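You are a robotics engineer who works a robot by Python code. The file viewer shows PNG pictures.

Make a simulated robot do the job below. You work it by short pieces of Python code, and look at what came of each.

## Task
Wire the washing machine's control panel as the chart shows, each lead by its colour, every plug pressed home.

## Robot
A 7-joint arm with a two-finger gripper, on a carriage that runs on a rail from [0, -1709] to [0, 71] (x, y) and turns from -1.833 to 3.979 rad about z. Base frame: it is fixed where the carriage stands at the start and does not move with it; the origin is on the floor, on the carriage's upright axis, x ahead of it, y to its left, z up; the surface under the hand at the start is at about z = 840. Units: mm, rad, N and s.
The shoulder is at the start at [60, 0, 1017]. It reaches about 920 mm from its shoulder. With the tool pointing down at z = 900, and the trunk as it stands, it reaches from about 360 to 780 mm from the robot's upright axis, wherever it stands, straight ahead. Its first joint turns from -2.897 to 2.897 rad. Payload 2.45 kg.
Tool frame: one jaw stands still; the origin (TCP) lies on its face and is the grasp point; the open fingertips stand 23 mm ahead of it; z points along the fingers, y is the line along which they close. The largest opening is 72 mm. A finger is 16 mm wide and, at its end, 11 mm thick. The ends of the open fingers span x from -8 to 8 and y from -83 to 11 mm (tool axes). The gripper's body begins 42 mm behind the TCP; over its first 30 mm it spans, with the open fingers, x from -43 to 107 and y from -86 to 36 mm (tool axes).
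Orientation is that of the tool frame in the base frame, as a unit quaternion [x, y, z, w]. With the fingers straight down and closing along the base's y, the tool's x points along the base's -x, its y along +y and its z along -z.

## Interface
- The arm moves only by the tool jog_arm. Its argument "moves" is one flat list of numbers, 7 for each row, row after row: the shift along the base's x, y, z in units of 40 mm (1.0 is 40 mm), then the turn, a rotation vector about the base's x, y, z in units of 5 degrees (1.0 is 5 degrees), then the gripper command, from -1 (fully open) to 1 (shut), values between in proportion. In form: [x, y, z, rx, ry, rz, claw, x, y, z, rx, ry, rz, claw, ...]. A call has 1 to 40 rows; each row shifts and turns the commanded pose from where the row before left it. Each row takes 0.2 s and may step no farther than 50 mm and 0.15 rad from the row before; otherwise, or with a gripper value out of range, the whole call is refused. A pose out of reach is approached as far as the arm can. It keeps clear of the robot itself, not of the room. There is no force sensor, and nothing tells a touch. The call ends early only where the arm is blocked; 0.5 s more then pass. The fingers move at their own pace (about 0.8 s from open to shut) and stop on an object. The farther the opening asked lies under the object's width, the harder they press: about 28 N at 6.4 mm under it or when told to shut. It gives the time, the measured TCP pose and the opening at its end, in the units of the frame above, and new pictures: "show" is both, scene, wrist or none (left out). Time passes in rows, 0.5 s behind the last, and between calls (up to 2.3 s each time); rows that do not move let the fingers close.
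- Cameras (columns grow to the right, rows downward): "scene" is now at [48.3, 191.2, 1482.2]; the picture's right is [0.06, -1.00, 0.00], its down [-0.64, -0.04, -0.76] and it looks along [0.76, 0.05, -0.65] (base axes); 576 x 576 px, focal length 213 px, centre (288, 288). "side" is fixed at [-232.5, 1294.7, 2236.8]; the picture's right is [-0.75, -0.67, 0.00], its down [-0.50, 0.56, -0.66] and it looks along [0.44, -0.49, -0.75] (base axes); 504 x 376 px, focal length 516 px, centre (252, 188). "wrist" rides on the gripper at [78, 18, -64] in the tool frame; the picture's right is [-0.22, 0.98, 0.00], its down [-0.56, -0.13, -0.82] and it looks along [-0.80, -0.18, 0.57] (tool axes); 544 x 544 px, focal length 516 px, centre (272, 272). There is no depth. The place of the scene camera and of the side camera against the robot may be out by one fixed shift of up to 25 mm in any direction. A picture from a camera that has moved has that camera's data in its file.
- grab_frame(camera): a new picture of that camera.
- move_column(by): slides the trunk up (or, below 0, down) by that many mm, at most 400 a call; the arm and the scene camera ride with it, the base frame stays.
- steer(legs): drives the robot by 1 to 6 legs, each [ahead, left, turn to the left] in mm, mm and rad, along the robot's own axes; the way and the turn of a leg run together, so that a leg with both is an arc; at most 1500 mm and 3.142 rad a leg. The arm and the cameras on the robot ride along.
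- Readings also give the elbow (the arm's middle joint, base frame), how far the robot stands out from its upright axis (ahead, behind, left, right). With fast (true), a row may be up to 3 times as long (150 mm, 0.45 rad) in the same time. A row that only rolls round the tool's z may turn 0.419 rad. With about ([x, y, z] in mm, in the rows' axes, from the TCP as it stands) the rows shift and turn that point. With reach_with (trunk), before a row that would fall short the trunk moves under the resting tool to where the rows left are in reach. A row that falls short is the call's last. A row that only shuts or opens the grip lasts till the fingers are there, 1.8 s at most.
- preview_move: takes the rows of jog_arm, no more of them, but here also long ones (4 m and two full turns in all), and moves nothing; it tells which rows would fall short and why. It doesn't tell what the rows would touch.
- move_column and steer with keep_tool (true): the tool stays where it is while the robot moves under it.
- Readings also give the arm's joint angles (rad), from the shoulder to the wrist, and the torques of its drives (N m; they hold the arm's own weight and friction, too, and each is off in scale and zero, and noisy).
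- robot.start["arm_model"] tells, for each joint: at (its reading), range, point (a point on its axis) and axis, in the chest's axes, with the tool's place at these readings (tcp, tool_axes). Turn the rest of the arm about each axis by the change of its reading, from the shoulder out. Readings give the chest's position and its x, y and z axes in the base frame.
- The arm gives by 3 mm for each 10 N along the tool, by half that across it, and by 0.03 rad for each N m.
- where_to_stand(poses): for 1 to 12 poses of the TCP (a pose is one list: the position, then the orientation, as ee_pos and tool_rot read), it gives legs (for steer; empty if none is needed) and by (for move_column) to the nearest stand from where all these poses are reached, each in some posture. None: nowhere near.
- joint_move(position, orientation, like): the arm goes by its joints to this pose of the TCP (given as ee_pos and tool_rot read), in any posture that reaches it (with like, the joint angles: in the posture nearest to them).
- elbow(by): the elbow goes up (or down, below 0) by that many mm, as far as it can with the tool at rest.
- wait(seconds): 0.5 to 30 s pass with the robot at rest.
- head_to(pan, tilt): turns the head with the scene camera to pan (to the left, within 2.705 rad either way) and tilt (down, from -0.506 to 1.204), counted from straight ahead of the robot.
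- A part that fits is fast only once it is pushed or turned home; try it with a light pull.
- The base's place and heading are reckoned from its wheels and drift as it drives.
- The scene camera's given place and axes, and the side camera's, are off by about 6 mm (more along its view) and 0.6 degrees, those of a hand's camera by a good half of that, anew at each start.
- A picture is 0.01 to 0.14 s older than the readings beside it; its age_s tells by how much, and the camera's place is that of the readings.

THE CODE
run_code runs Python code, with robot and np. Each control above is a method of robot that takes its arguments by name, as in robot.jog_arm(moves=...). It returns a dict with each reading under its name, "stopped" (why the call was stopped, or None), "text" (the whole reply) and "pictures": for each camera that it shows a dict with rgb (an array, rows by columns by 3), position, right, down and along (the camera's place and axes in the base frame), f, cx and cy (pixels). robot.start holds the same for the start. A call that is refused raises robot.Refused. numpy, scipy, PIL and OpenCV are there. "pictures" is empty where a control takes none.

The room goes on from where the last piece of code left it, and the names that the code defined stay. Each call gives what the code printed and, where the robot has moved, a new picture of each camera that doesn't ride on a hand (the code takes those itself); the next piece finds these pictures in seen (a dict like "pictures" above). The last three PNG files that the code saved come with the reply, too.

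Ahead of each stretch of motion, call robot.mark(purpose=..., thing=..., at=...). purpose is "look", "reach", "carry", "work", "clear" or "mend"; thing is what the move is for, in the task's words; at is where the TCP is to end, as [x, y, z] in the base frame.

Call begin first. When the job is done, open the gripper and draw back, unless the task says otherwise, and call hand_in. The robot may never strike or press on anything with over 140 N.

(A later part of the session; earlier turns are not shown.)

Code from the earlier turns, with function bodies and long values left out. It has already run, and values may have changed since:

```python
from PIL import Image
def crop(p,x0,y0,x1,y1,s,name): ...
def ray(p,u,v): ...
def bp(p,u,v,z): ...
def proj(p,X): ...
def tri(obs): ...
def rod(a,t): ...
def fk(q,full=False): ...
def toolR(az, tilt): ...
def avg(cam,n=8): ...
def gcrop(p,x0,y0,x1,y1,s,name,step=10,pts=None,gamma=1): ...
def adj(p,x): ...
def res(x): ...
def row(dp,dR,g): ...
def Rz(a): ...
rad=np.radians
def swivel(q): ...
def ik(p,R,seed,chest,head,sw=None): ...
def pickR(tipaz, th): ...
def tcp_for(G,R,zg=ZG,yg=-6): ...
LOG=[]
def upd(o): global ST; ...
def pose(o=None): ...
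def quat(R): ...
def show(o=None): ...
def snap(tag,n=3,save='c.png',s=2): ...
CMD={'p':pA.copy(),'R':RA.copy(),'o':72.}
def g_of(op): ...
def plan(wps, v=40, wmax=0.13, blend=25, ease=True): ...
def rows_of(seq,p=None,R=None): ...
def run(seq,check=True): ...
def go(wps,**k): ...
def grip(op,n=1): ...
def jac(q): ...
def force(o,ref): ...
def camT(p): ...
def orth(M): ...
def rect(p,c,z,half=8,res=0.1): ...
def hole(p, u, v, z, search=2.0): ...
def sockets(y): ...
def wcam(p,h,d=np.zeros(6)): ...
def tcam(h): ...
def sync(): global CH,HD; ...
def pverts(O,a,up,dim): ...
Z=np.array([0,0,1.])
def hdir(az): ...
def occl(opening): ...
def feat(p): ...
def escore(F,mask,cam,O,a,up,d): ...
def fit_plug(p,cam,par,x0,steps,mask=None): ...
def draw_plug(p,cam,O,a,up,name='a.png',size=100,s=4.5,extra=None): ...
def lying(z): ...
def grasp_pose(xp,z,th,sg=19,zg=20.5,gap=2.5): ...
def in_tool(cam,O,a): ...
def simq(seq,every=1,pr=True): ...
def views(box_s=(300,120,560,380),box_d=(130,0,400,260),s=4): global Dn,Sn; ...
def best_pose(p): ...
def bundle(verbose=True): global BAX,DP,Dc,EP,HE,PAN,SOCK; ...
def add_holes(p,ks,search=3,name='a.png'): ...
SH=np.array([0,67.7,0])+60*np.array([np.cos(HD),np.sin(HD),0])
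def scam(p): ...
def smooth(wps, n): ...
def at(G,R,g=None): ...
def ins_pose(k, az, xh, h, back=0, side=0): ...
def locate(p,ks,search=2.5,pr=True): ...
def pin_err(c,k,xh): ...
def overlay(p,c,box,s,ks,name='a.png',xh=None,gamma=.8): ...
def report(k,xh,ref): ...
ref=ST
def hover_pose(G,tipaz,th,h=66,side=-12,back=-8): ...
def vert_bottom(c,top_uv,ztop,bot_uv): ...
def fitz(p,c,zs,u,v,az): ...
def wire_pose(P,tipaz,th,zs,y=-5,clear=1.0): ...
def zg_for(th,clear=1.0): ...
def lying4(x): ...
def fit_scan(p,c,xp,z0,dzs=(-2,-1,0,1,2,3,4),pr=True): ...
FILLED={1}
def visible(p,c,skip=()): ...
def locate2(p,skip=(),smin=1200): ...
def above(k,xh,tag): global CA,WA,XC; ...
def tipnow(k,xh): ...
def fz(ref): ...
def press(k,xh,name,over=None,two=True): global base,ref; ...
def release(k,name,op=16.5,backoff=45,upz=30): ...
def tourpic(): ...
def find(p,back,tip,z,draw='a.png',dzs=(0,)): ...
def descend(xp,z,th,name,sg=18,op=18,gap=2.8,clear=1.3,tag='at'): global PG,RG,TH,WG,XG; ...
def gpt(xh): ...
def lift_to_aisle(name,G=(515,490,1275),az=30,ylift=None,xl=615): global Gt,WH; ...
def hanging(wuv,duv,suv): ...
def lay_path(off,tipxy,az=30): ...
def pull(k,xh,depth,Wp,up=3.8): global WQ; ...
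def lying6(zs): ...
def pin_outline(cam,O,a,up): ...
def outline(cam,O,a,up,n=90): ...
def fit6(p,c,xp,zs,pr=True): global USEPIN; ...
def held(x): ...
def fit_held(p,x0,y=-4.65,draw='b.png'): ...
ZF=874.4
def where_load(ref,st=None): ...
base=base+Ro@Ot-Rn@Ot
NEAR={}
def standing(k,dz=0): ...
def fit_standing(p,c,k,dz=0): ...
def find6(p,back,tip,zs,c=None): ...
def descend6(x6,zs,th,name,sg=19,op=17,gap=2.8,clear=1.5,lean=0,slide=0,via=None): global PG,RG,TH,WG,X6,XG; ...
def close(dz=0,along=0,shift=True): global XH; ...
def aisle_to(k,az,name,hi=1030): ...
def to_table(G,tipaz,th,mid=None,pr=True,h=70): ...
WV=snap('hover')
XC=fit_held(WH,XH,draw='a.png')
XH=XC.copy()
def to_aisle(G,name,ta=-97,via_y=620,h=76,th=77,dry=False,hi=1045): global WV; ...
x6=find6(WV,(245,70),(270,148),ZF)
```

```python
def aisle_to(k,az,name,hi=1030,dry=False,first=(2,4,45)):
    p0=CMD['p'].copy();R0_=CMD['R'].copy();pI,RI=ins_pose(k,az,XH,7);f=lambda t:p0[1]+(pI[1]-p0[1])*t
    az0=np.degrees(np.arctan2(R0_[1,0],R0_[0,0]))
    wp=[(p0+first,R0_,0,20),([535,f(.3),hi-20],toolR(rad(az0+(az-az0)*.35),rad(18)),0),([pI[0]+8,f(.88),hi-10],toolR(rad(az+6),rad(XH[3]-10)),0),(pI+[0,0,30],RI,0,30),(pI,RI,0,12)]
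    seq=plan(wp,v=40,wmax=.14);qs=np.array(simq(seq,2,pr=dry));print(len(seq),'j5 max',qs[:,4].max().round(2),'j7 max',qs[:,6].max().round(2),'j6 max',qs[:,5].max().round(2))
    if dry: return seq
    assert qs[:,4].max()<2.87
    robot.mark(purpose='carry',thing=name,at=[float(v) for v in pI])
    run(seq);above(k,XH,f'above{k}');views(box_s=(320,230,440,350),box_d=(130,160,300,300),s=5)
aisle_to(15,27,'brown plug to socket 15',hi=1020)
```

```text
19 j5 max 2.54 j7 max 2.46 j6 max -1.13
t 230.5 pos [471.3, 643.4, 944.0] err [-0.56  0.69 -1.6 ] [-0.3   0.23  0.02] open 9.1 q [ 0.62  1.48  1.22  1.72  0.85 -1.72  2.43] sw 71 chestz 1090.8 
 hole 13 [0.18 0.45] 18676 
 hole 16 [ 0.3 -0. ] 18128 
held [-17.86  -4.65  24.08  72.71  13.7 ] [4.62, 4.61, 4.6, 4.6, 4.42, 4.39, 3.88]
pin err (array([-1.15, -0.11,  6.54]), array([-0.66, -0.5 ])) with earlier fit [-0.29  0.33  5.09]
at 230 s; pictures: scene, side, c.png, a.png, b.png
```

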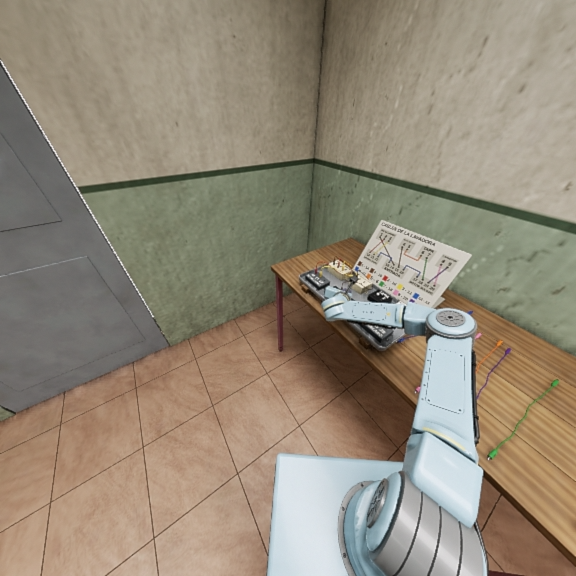

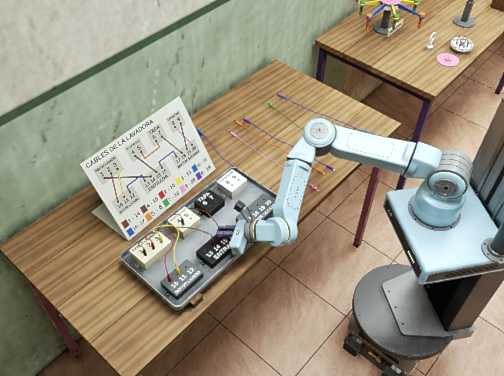

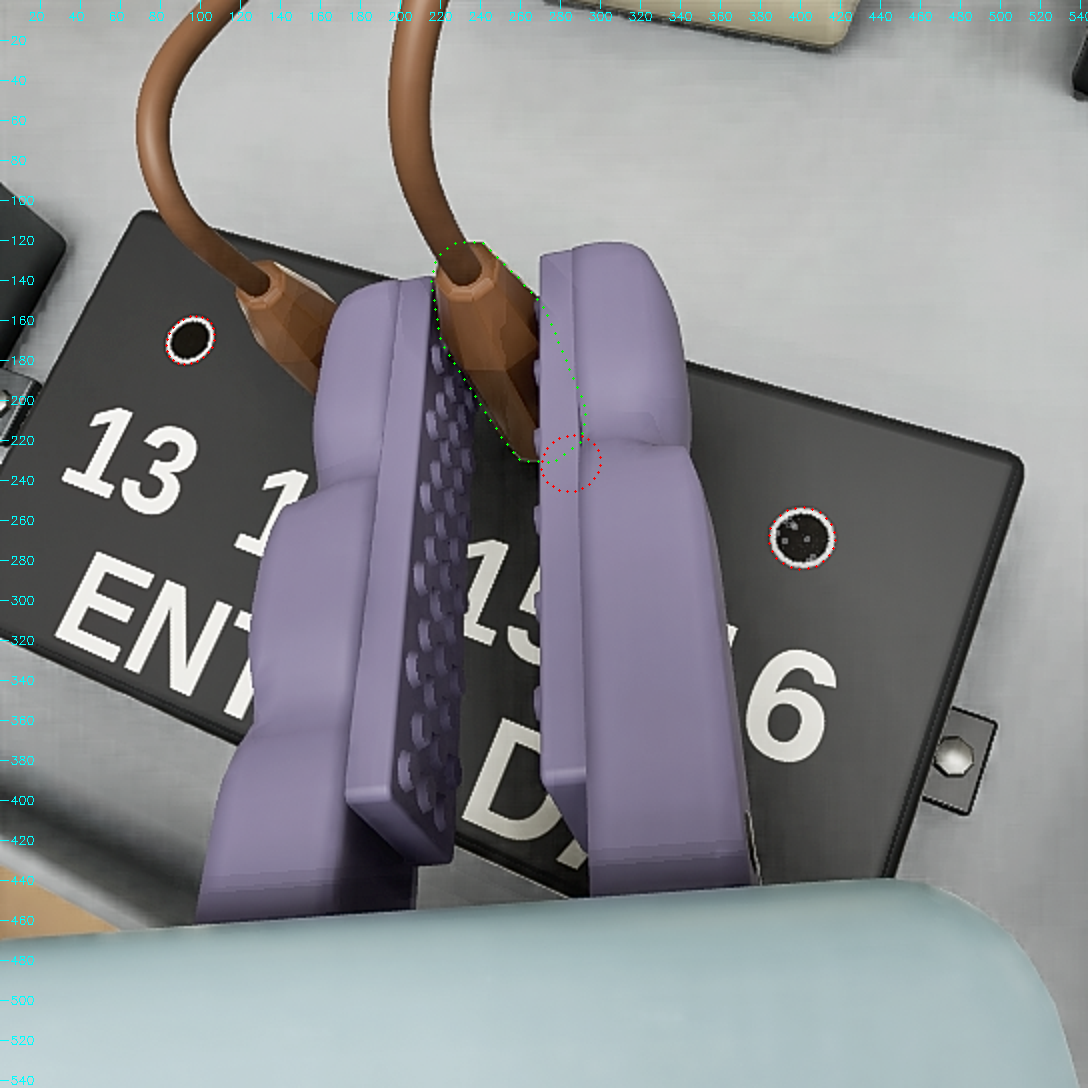

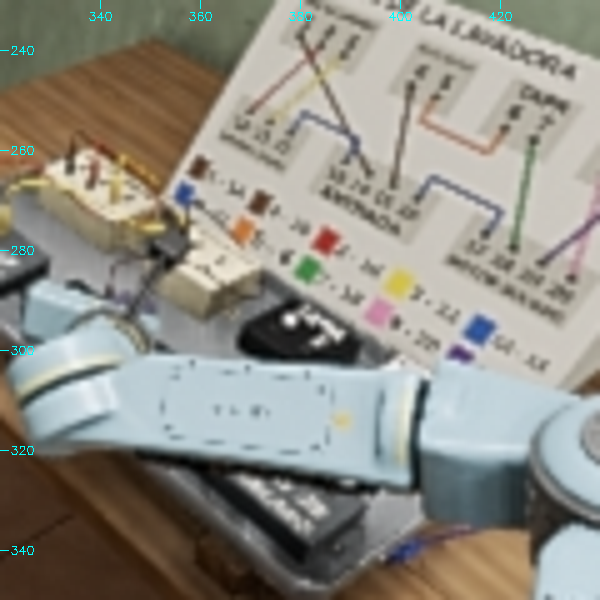

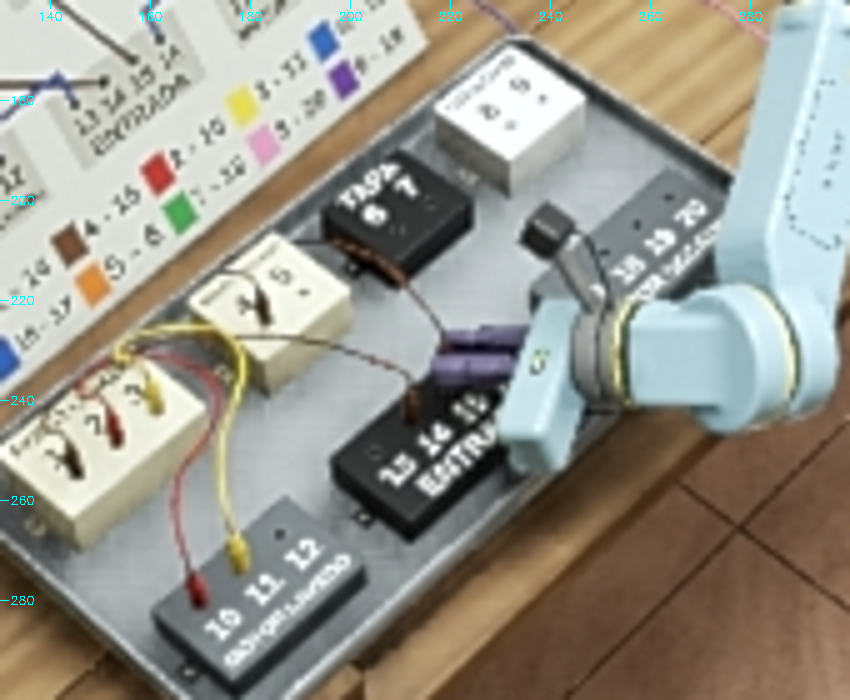

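```python
XH=(XH+XC)/2
ok=press(15,XH,'brown',two=False)
```

```text
t 231.8 pos [471.7, 642.6, 927.1] err [-0.88  0.    5.82] [ 0.59 -0.74 -0.07] open 9.1 q [ 0.61  1.51  1.19  1.71  0.8  -1.73  2.46] sw 71 chestz 1089.9 
   tip [ -0.13   0.01 -10.47] Fz -15.4
 hole 13 [-0.23  0.37] 19819 
 hole 16 [-0.1   0.22] 22023 
   by camera [  0.24   0.22 -10.32]
CHECK: not at depth or low force
at 232 s; pictures: scene, side, c.png
```

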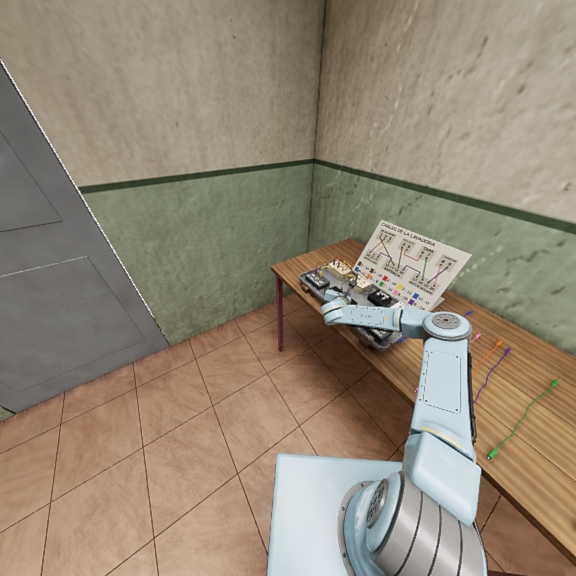

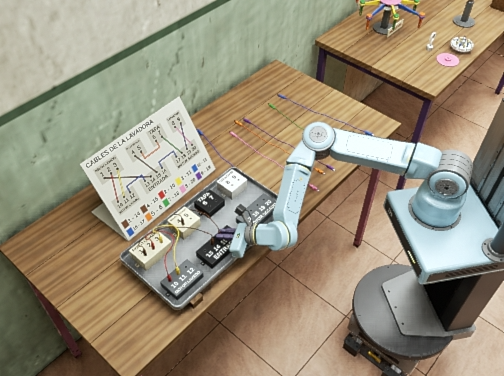

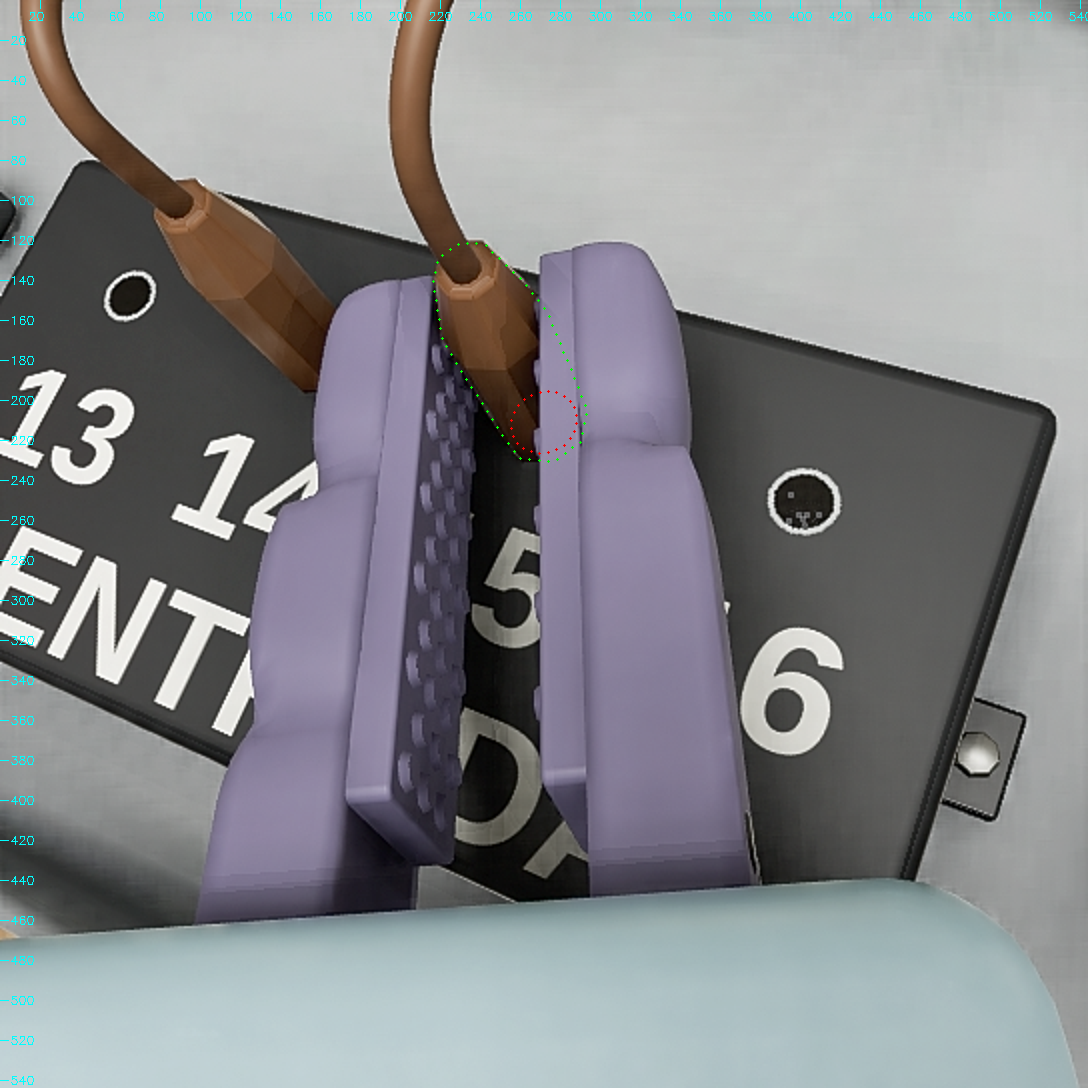

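```python
go([(CMD['p']-[0,0,2],None,0,4)],ease=False);print(tipnow(15,XH),fz(ref))
Wp=snap('pressed15',n=2,save=None);cp=locate2(Wp);e1=pin_err(cp,15,XH)[0];print(e1)
pull(15,XH,e1[2],Wp)
```

```text
t 232.2 pos [471.6, 642.5, 926.9] err [-0.98 -0.1   7.62] [ 0.71 -0.97 -0.17] open 9.1 q [ 0.61  1.52  1.19  1.71  0.8  -1.73  2.47] sw 71 chestz 1089.9 
[ -0.07  -0.04 -10.59] -19.832247609973056
 hole 13 [0.21 0.71] 20303 
 hole 16 [ 0.32 -0.01] 22152 
[  0.23   0.17 -10.27]
t 233.3 pos [471.3, 643.4, 930.2] err [-1.28  0.8  -3.12] [-0.36  0.47  0.03] open 9.1 q [ 0.61  1.5   1.2   1.71  0.83 -1.71  2.44] sw 71 chestz 1090.8 
 hole 13 [-1.47  0.43] 22016 
 hole 16 [-1.29  0.26] 22893 
   pull Fz 10.7 tip [ 0.13  0.17 -8.3 ] moved 1.96 lag 3.6
CHECK PULL
at 233 s; pictures: scene, side, b.png
```

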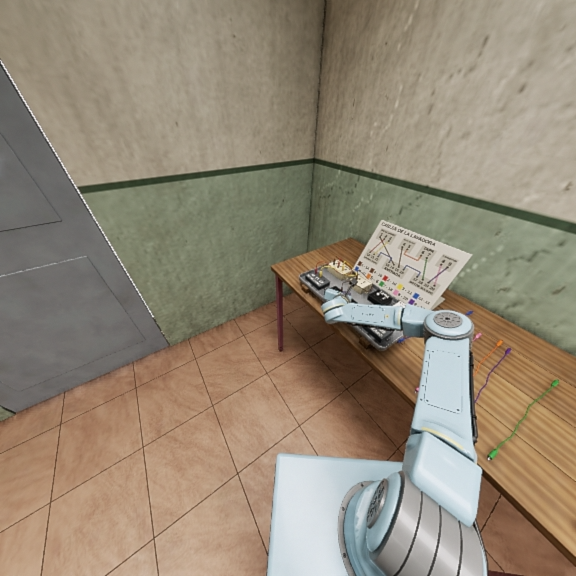

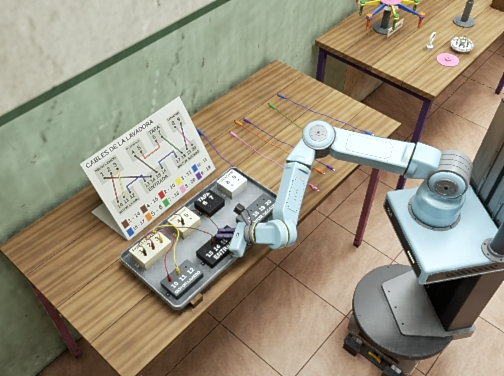

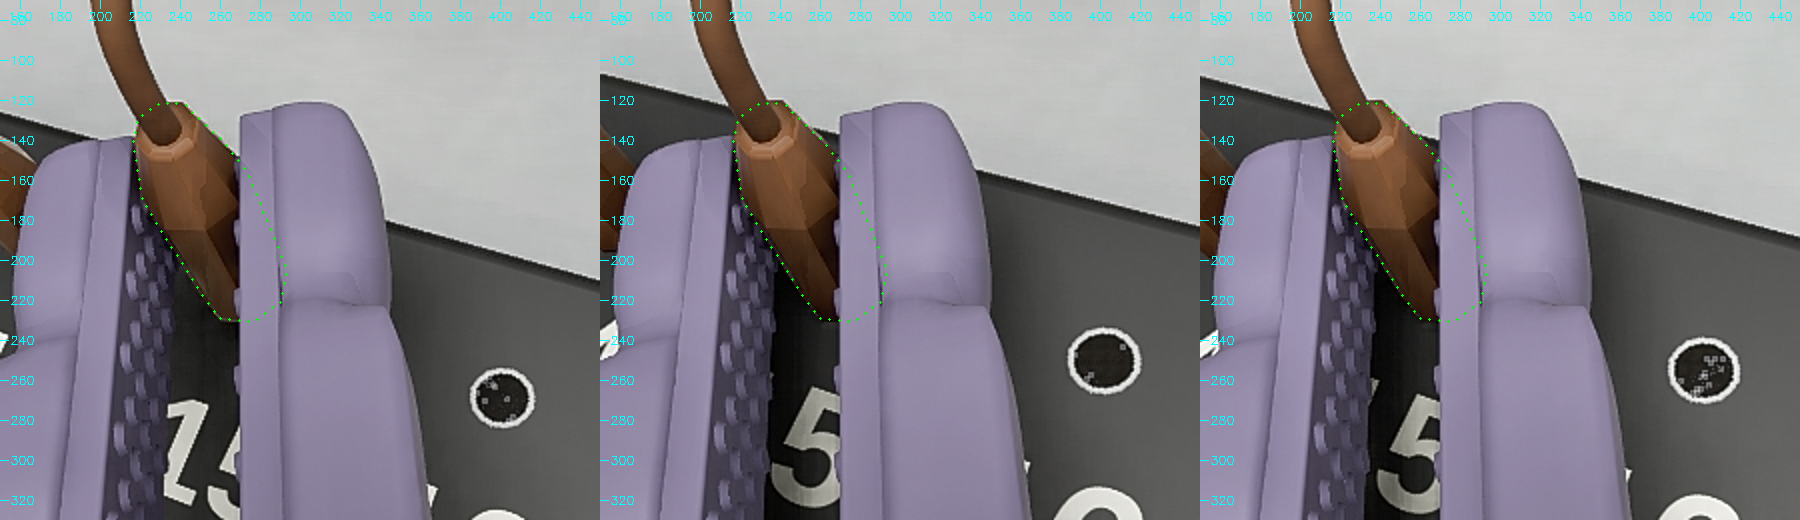

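```python
from scipy.spatial.transform import Rotation as Rot
for i,l in enumerate(LOG):
    if 'cmd' in l and l['opening']<11 and l['ee_pos'][2]<965 and l['ee_pos'][1]>600:
        p=np.array(l['ee_pos']);R=Rot.from_quat(l['tool_rot']).as_matrix();er=np.degrees(Rot.from_matrix(R@l['cmd']['R'].T).as_rotvec())
        rt=l['cmd']['R'][:,1]
        print(i,l['t'],p,'cmdz',round(l['cmd']['p'][2],1),'dz',round(p[2]-l['cmd']['p'][2],1),'pitch',round(er@rt,2),'chest',l['chest position'][2],np.round(l['joint torques'],1))
where_load(ref,LOG[-2])
where_load(ref,LOG[-1])
```

```text
21 51.3 [590.4 837.1 955.3] cmdz 956.1 dz -0.8 pitch -0.15 chest 975.0 [  0.4 -35.8   4.2  -5.2  -0.2  -0.2   0.1]
22 52.2 [589.3 838.6 946.8] cmdz 944.5 dz 2.3 pitch 0.14 chest 975.0 [ -0.1 -32.4   3.4  -4.5   0.1  -0.1   0.1]
23 52.9 [590.7 838.4 942.5] cmdz 936.5 dz 6.0 pitch 0.51 chest 975.5 [  1.3 -25.    2.6  -1.8   0.2  -0.    0.1]
24 53.6 [589.5 838.4 939.4] cmdz 930.5 dz 8.9 pitch 0.8 chest 975.5 [  1.2 -20.8   1.9  -1.3   0.4   0.1   0.1]
25 54.0 [589.4 838.3 939.3] cmdz 926.5 dz 12.8 pitch 1.09 chest 975.5 [  2.  -16.1   1.1   0.2   0.7   0.2   0. ]
26 55.0 [589.9 838.7 939.5] cmdz 942.8 dz -3.3 pitch -0.65 chest 973.1 [  1.4 -42.6   4.4  -7.4  -0.4  -0.6   0.2]
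31 63.7 [538.8 600.6 897.5] cmdz 897.4 dz 0.1 pitch 0.06 chest 975.1 [ -1.  -29.5   5.3  -1.8   0.1   0.4  -0. ]
35 71.5 [470.8 674.7 942.6] cmdz 942.1 dz 0.5 pitch 0.03 chest 976.2 [ -0.2 -26.6   8.1  -4.2  -1.   -0.6   0.1]
36 72.6 [470.8 675.3 929.6] cmdz 926.9 dz 2.7 pitch 0.34 chest 976.4 [  1.5 -21.6   5.8  -2.1   0.3   0.1   0.1]
37 73.3 [471.3 675.4 923.7] cmdz 915.4 dz 8.3 pitch 1.25 chest 977.6 [ -0.1 -13.2   2.5   0.4   2.3   1.6   0.1]
38 73.9 [471.6 675.6 924.1] cmdz 925.7 dz -1.6 pitch 0.29 chest 975.2 [  0.9 -26.8   8.2  -3.7  -0.6  -0.7   0.1]
39 74.3 [470.9 675.8 924.1] cmdz 927.7 dz -3.6 pitch -0.29 chest 975.3 [  0.4 -30.2   9.5  -4.7  -1.4  -1.2   0.1]
50 101.5 [586.8 812.5 958.3] cmdz 959.4 dz -1.1 pitch 0.09 chest 974.7 [  0.2 -34.8   5.4  -2.1  -0.5   0.3   0.1]
51 103.7 [586.1 808.8 948.3] cmdz 946.8 dz 1.5 pitch 0.47 chest 976.0 [  1.  -29.9   4.9  -2.2  -0.2  -0.1   0. ]
52 104.7 [585.  810.3 940.9] cmdz 931.9 dz 9.0 pitch 1.1 chest 975.9 [  1.2 -17.4   2.2  -0.4   1.4  -0.3  -0. ]
53 105.5 [585.4 810.7 941.4] cmdz 946.7 dz -5.3 pitch -0.17 chest 974.4 [  0.5 -40.2   7.2  -3.4  -1.3  -0.2   0.1]
59 122.7 [469.3 848.6 941.2] cmdz 941.5 dz -0.3 pitch -0.04 chest 1094.9 [  0.6 -34.5  -4.4  -7.3  -0.3  -0.8   0.1]
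60 123.7 [470.5 849.9 930.7] cmdz 926.9 dz 3.8 pitch 0.29 chest 1095.2 [  0.2 -30.3  -2.7  -6.1  -0.    0.    0.1]
61 124.9 [470.3 849.2 925.1] cmdz 912.9 dz 12.2 pitch -0.24 chest 1094.9 [ -1.9 -16.4   1.5   0.1   0.5   1.4  -0.1]
62 126.1 [470.3 851.3 924.9] cmdz 924.1 dz 0.8 pitch 0.15 chest 1094.1 [ -0.2 -34.7  -2.5  -7.2  -0.5  -0.3   0.2]
63 126.8 [470.  851.2 924.6] cmdz 913.6 dz 11.0 pitch 0.76 chest 1094.1 [ -0.4 -21.7   0.5  -3.2   0.6   1.5   0.2]
64 127.7 [470.5 851.6 925.2] cmdz 928.8 dz -3.6 pitch -0.4 chest 1092.9 [ -0.7 -43.3  -3.9 -11.6  -1.2  -0.6   0.2]
76 166.3 [585.8 781.  959.8] cmdz 961.4 dz -1.6 pitch 0.12 chest 1094.3 [ -0.2 -34.4   5.8  -4.1  -0.7  -0.2   0.1]
77 169.1 [583.8 780.2 950.1] cmdz 948.5 dz 1.6 pitch 0.41 chest 1094.4 [  1.3 -28.2   4.4  -2.2   0.1  -0.3   0. ]
78 170.5 [583.  780.3 943.9] cmdz 934.3 dz 9.6 pitch 1.02 chest 1094.3 [  0.5 -17.4   2.2  -0.7   1.5   0.5   0. ]
79 172.3 [583.5 780.7 944.4] cmdz 949.6 dz -5.2 pitch -0.31 chest 1093.9 [ -0.1 -41.2   7.4  -5.   -1.5  -0.8   0.1]
84 184.2 [470.6 819.8 946.1] cmdz 946.8 dz -0.7 pitch 0.04 chest 1095.1 [ -0.  -33.3   5.9  -4.4  -0.9  -0.6   0.1]
85 185.6 [469.6 818.3 928.5] cmdz 920.1 dz 8.4 pitch 1.19 chest 1094.4 [  1.9 -18.2   2.5  -1.4   1.9   0.7   0. ]
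86 186.4 [469.9 818.3 928.6] cmdz 933.8 dz -5.2 pitch -0.29 chest 1093.4 [  1.9 -37.4   6.1  -6.4  -1.4  -1.6   0. ]
94 214.3 [585.8 688.2 961.1] cmdz 961.9 dz -0.8 pitch -0.04 chest 1097.3 [ -0.3 -30.5   9.6  -1.1  -0.7  -0.1   0.1]
95 217.1 [584.3 688.1 949.6] cmdz 948.6 dz 1.0 pitch 0.18 chest 1097.4 [  0.2 -26.2   6.8  -0.5  -0.   -0.1   0.1]
96 218.1 [583.9 689.1 944.2] cmdz 936.0 dz 8.2 pitch 0.96 chest 1097.8 [ -0.8 -15.8   2.8   0.8   1.8   0.6   0.1]
97 218.8 [584.4 689.6 944.7] cmdz 949.6 dz -4.9 pitch -0.34 chest 1095.5 [ -1.7 -36.4  11.9  -1.1  -1.8  -0.1   0.2]
102 230.5 [471.3 643.4 944. ] cmdz 945.6 dz -1.6 pitch -0.34 chest 1090.8 [  0.2 -26.9   9.6  -1.   -1.   -0.6   0.1]
103 231.8 [471.7 642.6 927.1] cmdz 921.3 dz 5.8 pitch 0.92 chest 1089.9 [  0.3 -17.7   4.3   0.7   1.3   1.1   0.1]
104 232.2 [471.6 642.5 926.9] cmdz 919.3 dz 7.6 pitch 1.18 chest 1089.9 [ -0.1 -14.9   2.8  -0.1   1.8   1.5   0.2]
105 233.3 [471.3 643.4 930.2] cmdz 933.3 dz -3.1 pitch -0.59 chest 1090.8 [  0.6 -33.1  13.4  -2.1  -2.7  -1.8   0.3]
0 [  2.19   2.47 -18.08] 8.1 | 20 [  1.98   2.94 -19.51] 4.2 | 40 [  1.57   3.36 -21.02] 3.0 | 60 [  0.9    3.64 -22.55] 5.8 | 80 [ -0.1    3.67 -23.99] 14.8 | 100 [ -1.51   3.35 -25.17] 32.5 | 120 [ -3.32   2.6  -25.87] 61.5 | [-0.35 11.99 -6.81  0.87  2.78  2.13  0.07]
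0 [0.61 0.59 9.58] 4.5 | 20 [ 0.87  0.74 10.21] 3.8 | 40 [ 1.2   0.92 10.86] 4.0 | 60 [ 1.65  1.16 11.49] 5.6 | 80 [ 2.24  1.49 12.04] 9.0 | 100 [ 2.98  1.94 12.45] 14.8 | 120 [ 3.88  2.51 12.61] 23.4 | [ 0.32 -6.22  3.8  -1.13 -1.64 -1.22  0.2 ]
at 233 s; pictures: none, as the robot has not moved
```

```python
robot.mark(purpose='work',thing='brown plug into socket 15',at=[float(v) for v in base-[0,0,10]])
pp=CMD['p'].copy();pp[2]=918.8
go([(pp,None,0,5)],ease=False);print(tipnow(15,XH),fz(ref))
Wp=snap('pressed15',n=2,save=None);cp=locate2(Wp);e1=pin_err(cp,15,XH)[0];print(e1)
def pull(k,xh,depth,Wp,up=None):
    global WQ
    r=np.linalg.norm((SOCK[k]-SH)[:2]);up=up or float(np.interp(r,[600,700,870],[3.4,3.9,5.3]))
    pp=CMD['p'].copy();z0=ST['ee_pos'][2];pp[2]=z0+up
    go([(pp,None,0,7)],ease=False);F=fz(ref)
    WQ=snap(f'pulled{k}',n=2,save=None);cq=locate2(WQ);e2=pin_err(cq,k,xh)[0];print('   up',round(up,1),'pull Fz',round(F,1),'tip',e2,'moved',round(e2[2]-depth,2),'by reading',round(ST['ee_pos'][2]-z0,1))
    Image.fromarray(np.hstack([overlay(p,cq,(150,70,450,330),2,[],None,xh=xh) for p in (WA,Wp,WQ)])).save('b.png')
    ok=e2[2]-depth<1.0 and F>2
    if ok: FILLED.add(k)
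    globals()['SEAT']=depth
    print('HOLDS' if ok else 'CHECK PULL');return ok
if e1[2]<-9.7: pull(15,XH,e1[2],Wp)
```

```text
t 234.1 pos [470.6, 642.4, 927.2] err [-1.98 -0.2   8.4 ] [ 0.62 -0.99 -0.24] open 9.1 q [ 0.61  1.51  1.19  1.71  0.8  -1.73  2.47] sw 71 chestz 1091.7 
[ -1.04  -0.21 -10.3 ] -16.63693720196104
 hole 13 [-1.1  -0.16] 19358 
 hole 16 [-1.12 -0.15] 21541 
[  0.44   0.37 -10.45]
t 234.8 pos [471.1, 642.6, 928.5] err [-1.48  0.   -2.62] [-0.26  0.24 -0.22] open 9.1 q [ 0.61  1.5   1.19  1.71  0.82 -1.71  2.45] sw 71 chestz 1089.5 
 hole 13 [-1.33 -0.63] 19008 
 hole 16 [-1.33 -0.73] 19771 
   up 3.9 pull Fz 9.5 tip [  0.25   0.15 -10.13] moved 0.32 by reading 1.3
HOLDS
at 235 s; pictures: scene, side, b.png
```

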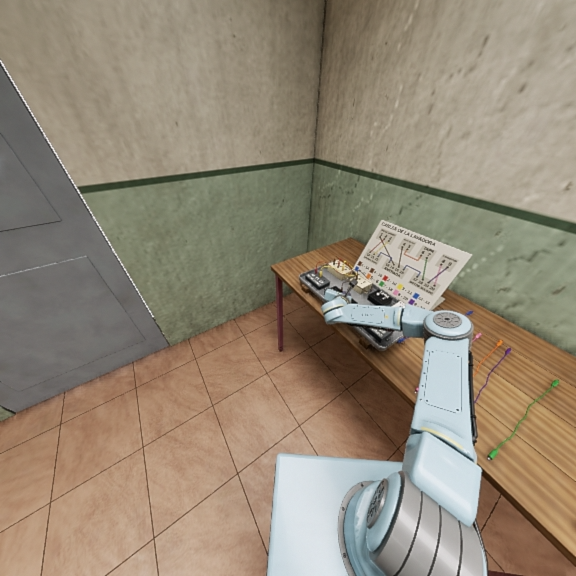

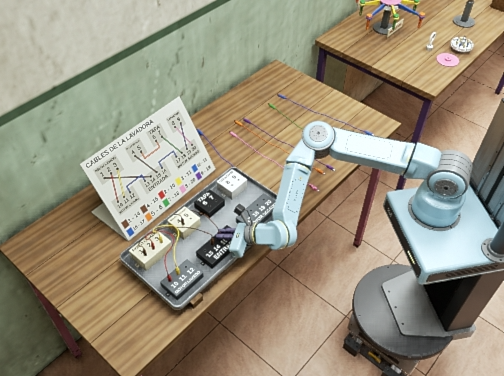

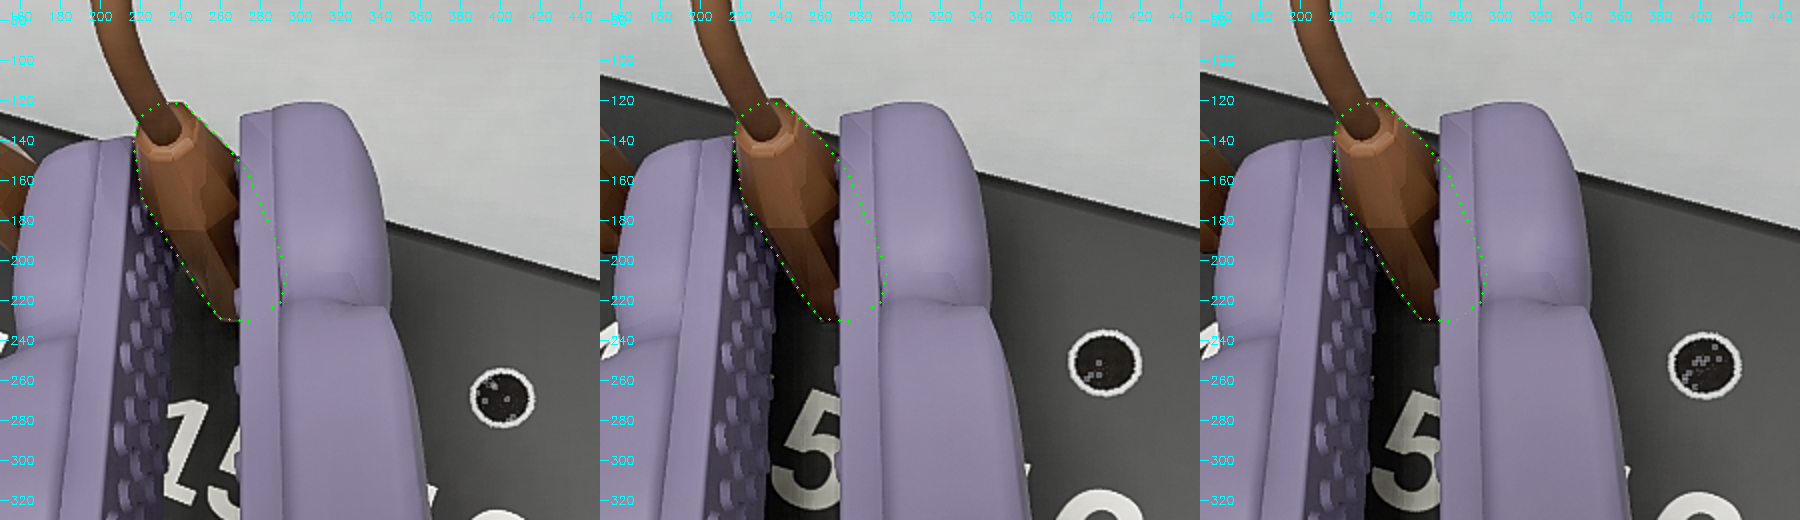

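```python
def release(k,name,op=16.5,backoff=45,upz=30):
    R=CMD['R'];pr=CMD['p']-[0,0,2.5];rt=R[:,1];hz=np.cross(Z,rt)
    end=pr+rt*3-hz*backoff+[0,0,upz]
    robot.mark(purpose='clear',thing=f'{name} plug in socket {k}',at=[float(v) for v in end])
    run([(pr,R,op),(pr+rt*2,R,op),(pr+rt*2.5-hz*8+[0,0,2],R,op),(pr+rt*3-hz*24+[0,0,12],R,op),(end,R,op)])
release(15,'brown')
W=snap('rel15');c=locate2(W)
for k in (14,15): print(k,[ (dz,round(fit_standing(W,c,k,dz)[1],2)) for dz in(-1,0,1,2,3)])
seq,ph=to_table(NEAR['blueR'][0],194,71)
print(robot.preview_move(moves=rows_of(seq))['text'][:600])
```

```text
t 236.3 pos [433.5, 619.9, 959.2] err [-0.35  0.41  0.58] [-0.15  0.27 -0.  ] open 15.8 q [ 0.64  1.48  1.26  1.88  0.94 -1.91  2.53] sw 74 chestz 1092.8 
 hole 13 [0.98 0.54] 15361 
 hole 16 [ 1.02 -0.16] 21419 
14 [(-1, np.float64(5.67)), (0, np.float64(5.71)), (1, np.float64(5.75)), (2, np.float64(5.78)), (3, np.float64(5.79))]
15 [(-1, np.float64(4.85)), (0, np.float64(4.91)), (1, np.float64(5.02)), (2, np.float64(5.03)), (3, np.float64(5.08))]
0 [430.05 610.01 978.02] [ 0.66  1.43  1.3   1.92  1.05 -1.9   2.51] 0.0 0.11 
3 [ 426.53  505.67 1025.16] [ 0.92  1.28  1.47  2.15  1.43 -1.85  2.42] 0.0 0.11 
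6 [ 433.86  374.58 1033.24] [ 1.28  1.22  1.58  2.33  1.61 -1.67  2.23] 0.0 0.13 
9 [ 440.23  243.62 1037.02] [ 1.67  1.17  1.67  2.38  1.82 -1.45  1.83] 0.0 0.15 
12 [ 441.66  113.36 1018.72] [ 1.97  1.18  1.63  2.28  2.14 -1.44  1.35] 0.0 0.15 
15 [ 443.08  -16.9  1000.41] [ 2.13  1.22  1.55  2.07  2.41 -1.71  1.04] 0.0 0.11 
18 [ 478.11 -123.84  933.09] [ 2.06  1.36  1.37  1.68  2.54 -2.06  0.95] 0.0 0.15 
20 [ 478.11 -129.83  905.13] [ 2.06  1.4   1.33  1.67  2.47 -2.02  0.91] 0.0 0.02 
21 j5 max 2.54 j6 max -1.41 j7 0.91 2.51
every row is in reach
at 236 s; pictures: scene, side, c.png
```

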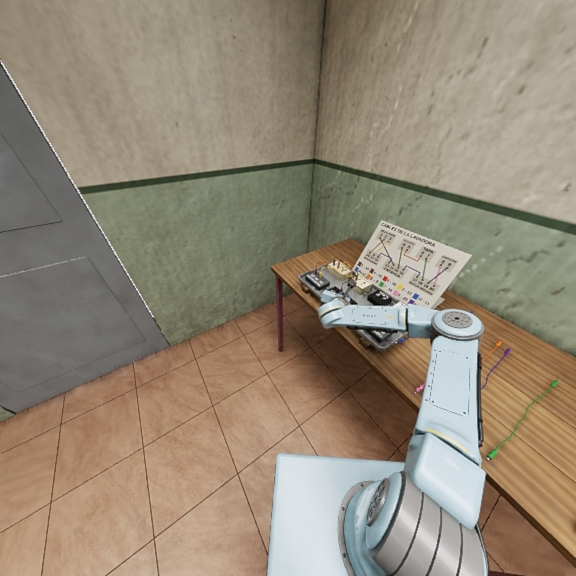

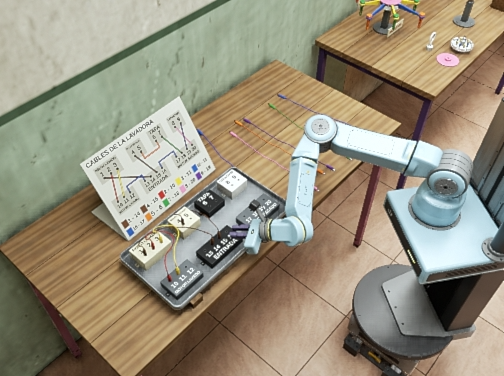

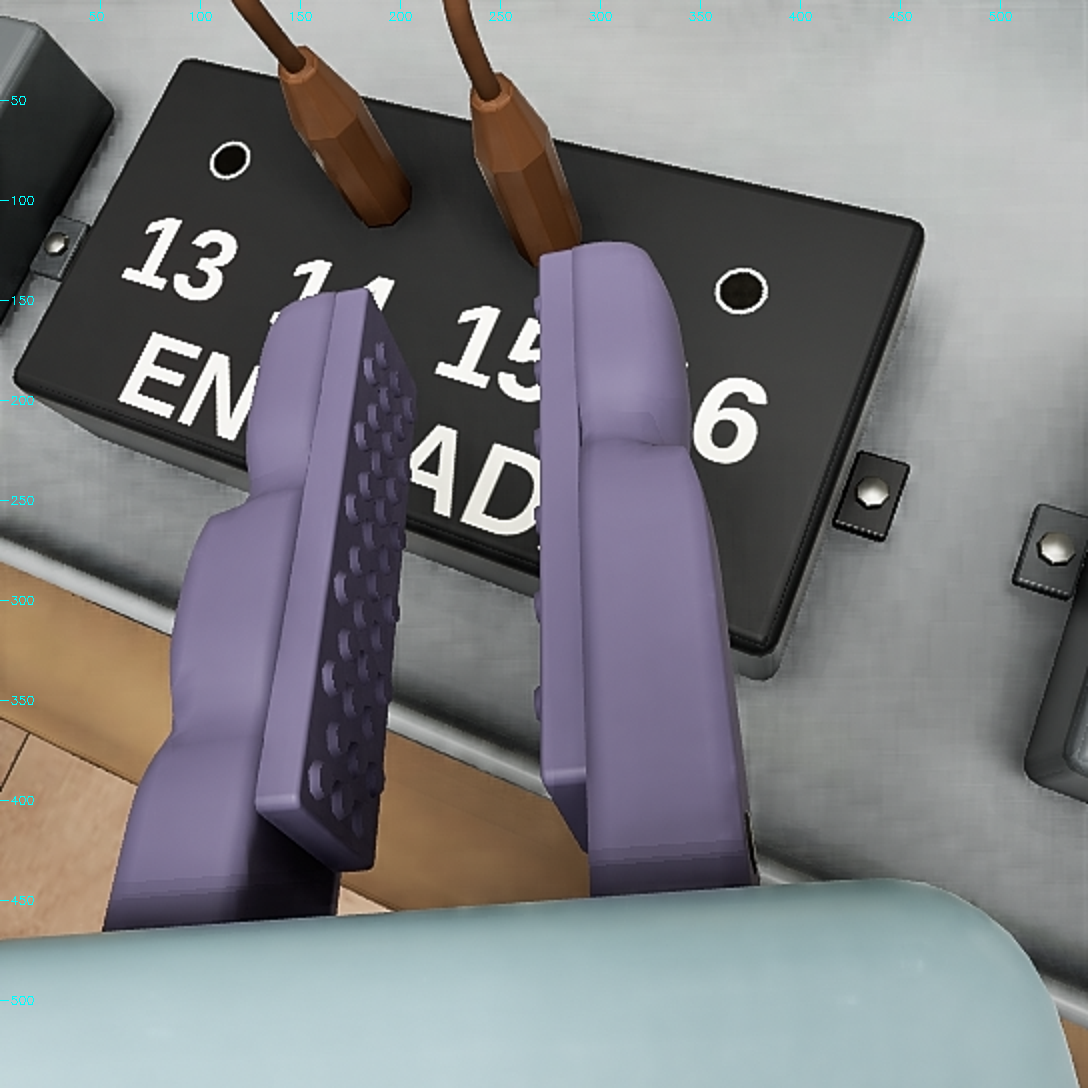

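```python
for k in (14,15): print(k,fit_standing(W,c,k,0))
robot.mark(purpose='reach',thing='blue lead (for 12-13)',at=[float(v) for v in ph])
run(seq);WV=snap('hover')
```

```text
14 (array([-0.35, -0.28, 20.26,  1.41,  0.54]), np.float64(5.714409018705084))
15 (array([ 0.22,  0.38, 16.54, -1.38, -2.35]), np.float64(4.910591100844903))
t 241.0 pos [478.6, -129.9, 905.5] err [ 0.49 -0.07  0.37] [0.14 0.17 0.19] open 20.0 q [ 2.07  1.45  1.4   1.67  2.48 -2.11  0.98] sw 78 chestz 1092.0
at 241 s; pictures: scene, side, c.png
```

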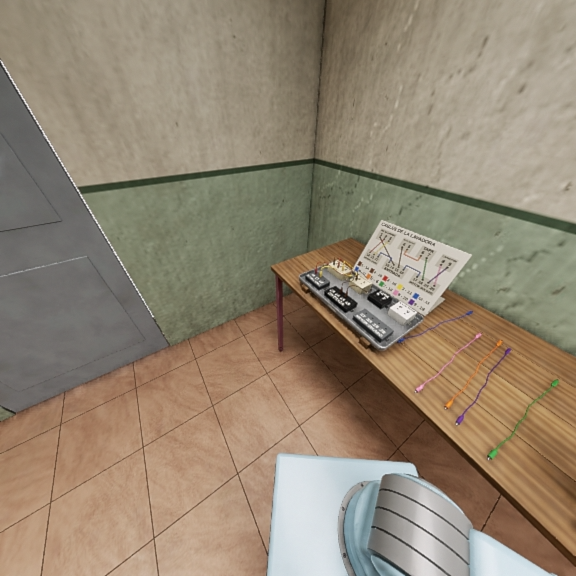

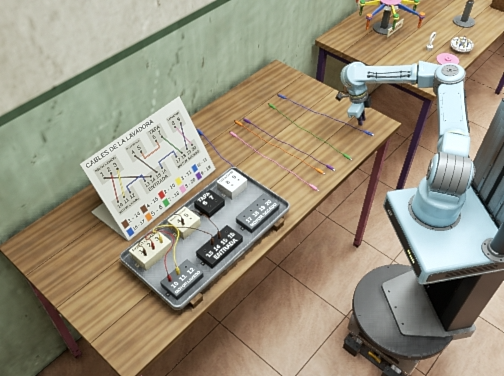

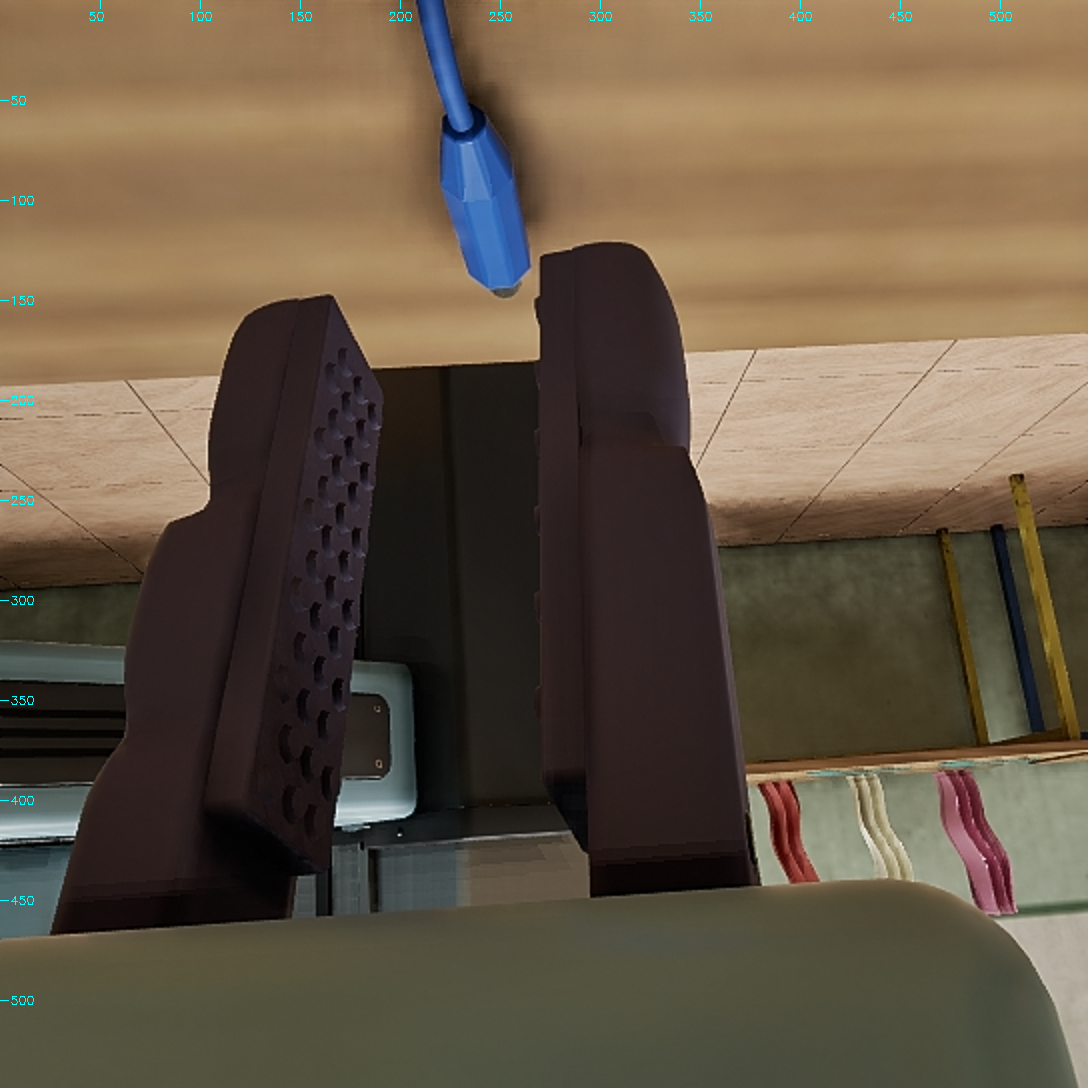

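```python
xp=find(WV,(231,62),(253,141),845.2,dzs=(-1,0,1))
```

```text
844.2 [ 417.12 -128.48 -172.24] 6.73
845.2 [ 418.48 -128.44 -172.31] 6.74
846.2 [ 419.75 -128.4  -172.36] 6.59
len 40.7 plug [ 418.48 -128.44 -172.31] 845.2 6.74
at 241 s; pictures: a.png
```

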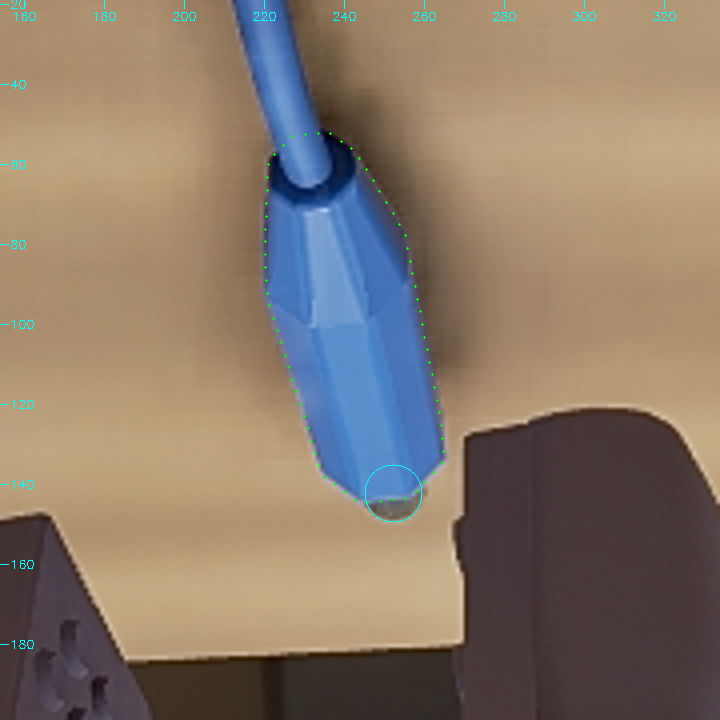

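```python
def grip_ok():
    Ot,at_=XG;ymid=Ot[1]-at_[1]*17;zg=Ot[2]-Ot[0]*at_[2]/at_[0];s=Ot[0]/at_[0];print('ymid',round(ymid,1),'zg',round(zg,1),'sg',round(s,1))
    return -10<ymid<-5 and 18<zg<23.2 and 17<s<21.5
descend(xp,845.0,70,'blue lead (for 12-13)',sg=19.3,op=17)
if grip_ok(): close()
```

```text
t 242.4 pos [445.1, -130.2, 866.0] err [-0.93  1.88  0.35] [ 0.11 -0.03  0.2 ] open 17.5 q [ 2.13  1.49  1.34  1.75  2.42 -2.04  1.06] sw 77 chestz 1088.0 
plug [ 418.89 -127.17 -172.14] 846.0 6.43 in tool [-16.69  -6.26  27.3 ] [-0.94  0.    0.34] zg 21.23
ymid -6.3 zg 21.2 sg 17.8
t 243.4 pos [444.9, -129.8, 864.9] err [-0.95  0.93 -0.75] [ 0.11 -0.03  0.2 ] open 8.8 q [ 2.13  1.49  1.34  1.75  2.42 -2.03  1.06] sw 77 chestz 1088.0 
held [-16.36  -4.65  27.03  69.83  -0.88] [5.53, 5.4, 5.4, 5.27, 5.27, 5.1, 5.08]
zg 21.02 expected [-16.69  -6.26  27.3 ] 70
at 243 s; pictures: scene, side, b.png, a.png
```

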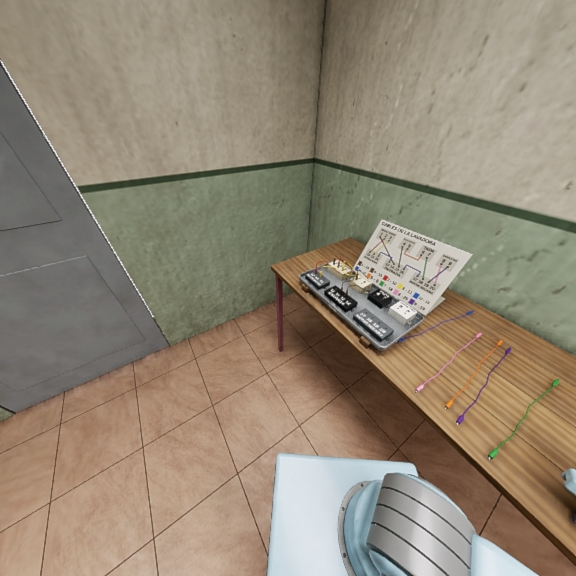

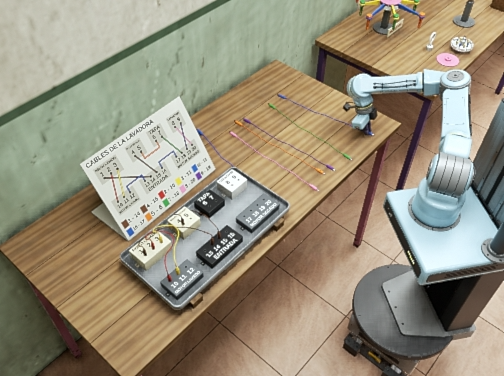

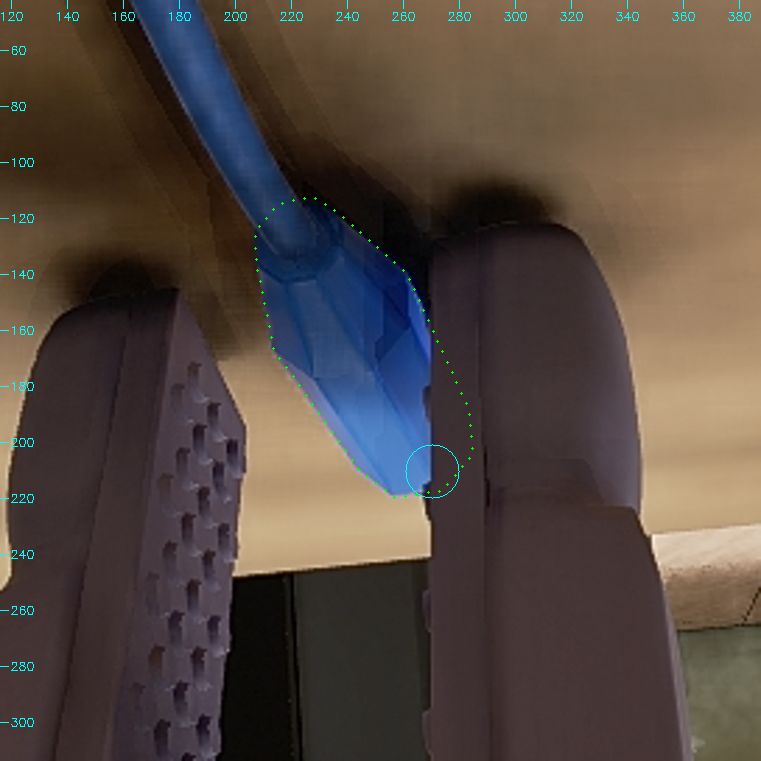

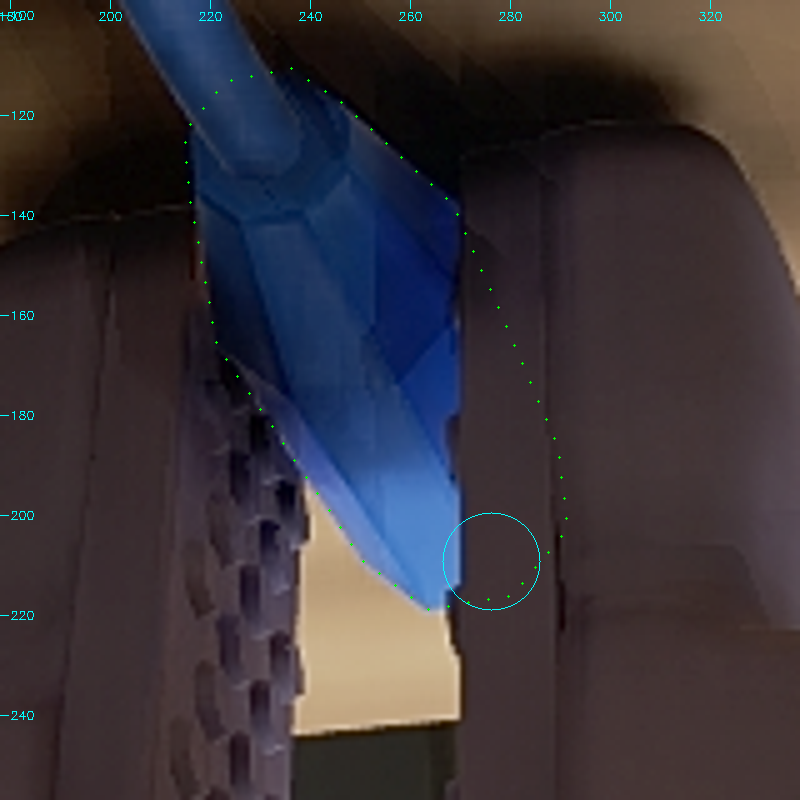

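```python
print(ST['elbow'])
lift_to_aisle('blue lead (for 12-13)',G=(522,470,1282),az=26,ylift=-100,xl=615)
upd(robot.wait(seconds=2))
WH=snap('over_aisle',n=1);views(box_s=(350,230,450,350),box_d=(200,140,300,240),s=6)
XC=fit_held(WH,XH,draw=None)
```

```text
[215.7, -249.7, 1112.7]
t 251.7 pos [505.9, 457.1, 1289.6] err [-0.4  -0.07  0.35] [-0.11  0.11  0.15] open 8.8 q [ 1.24  0.88  1.73  1.92  1.44 -1.37  1.91] sw 63 chestz 1095.8 
held [-16.36  -4.65  27.08  69.75  -0.79] [4.5, 4.49, 4.34, 4.32, 4.32, 3.88, 2.89]
at 258 s; pictures: scene, side, c.png, a.png, b.png
```

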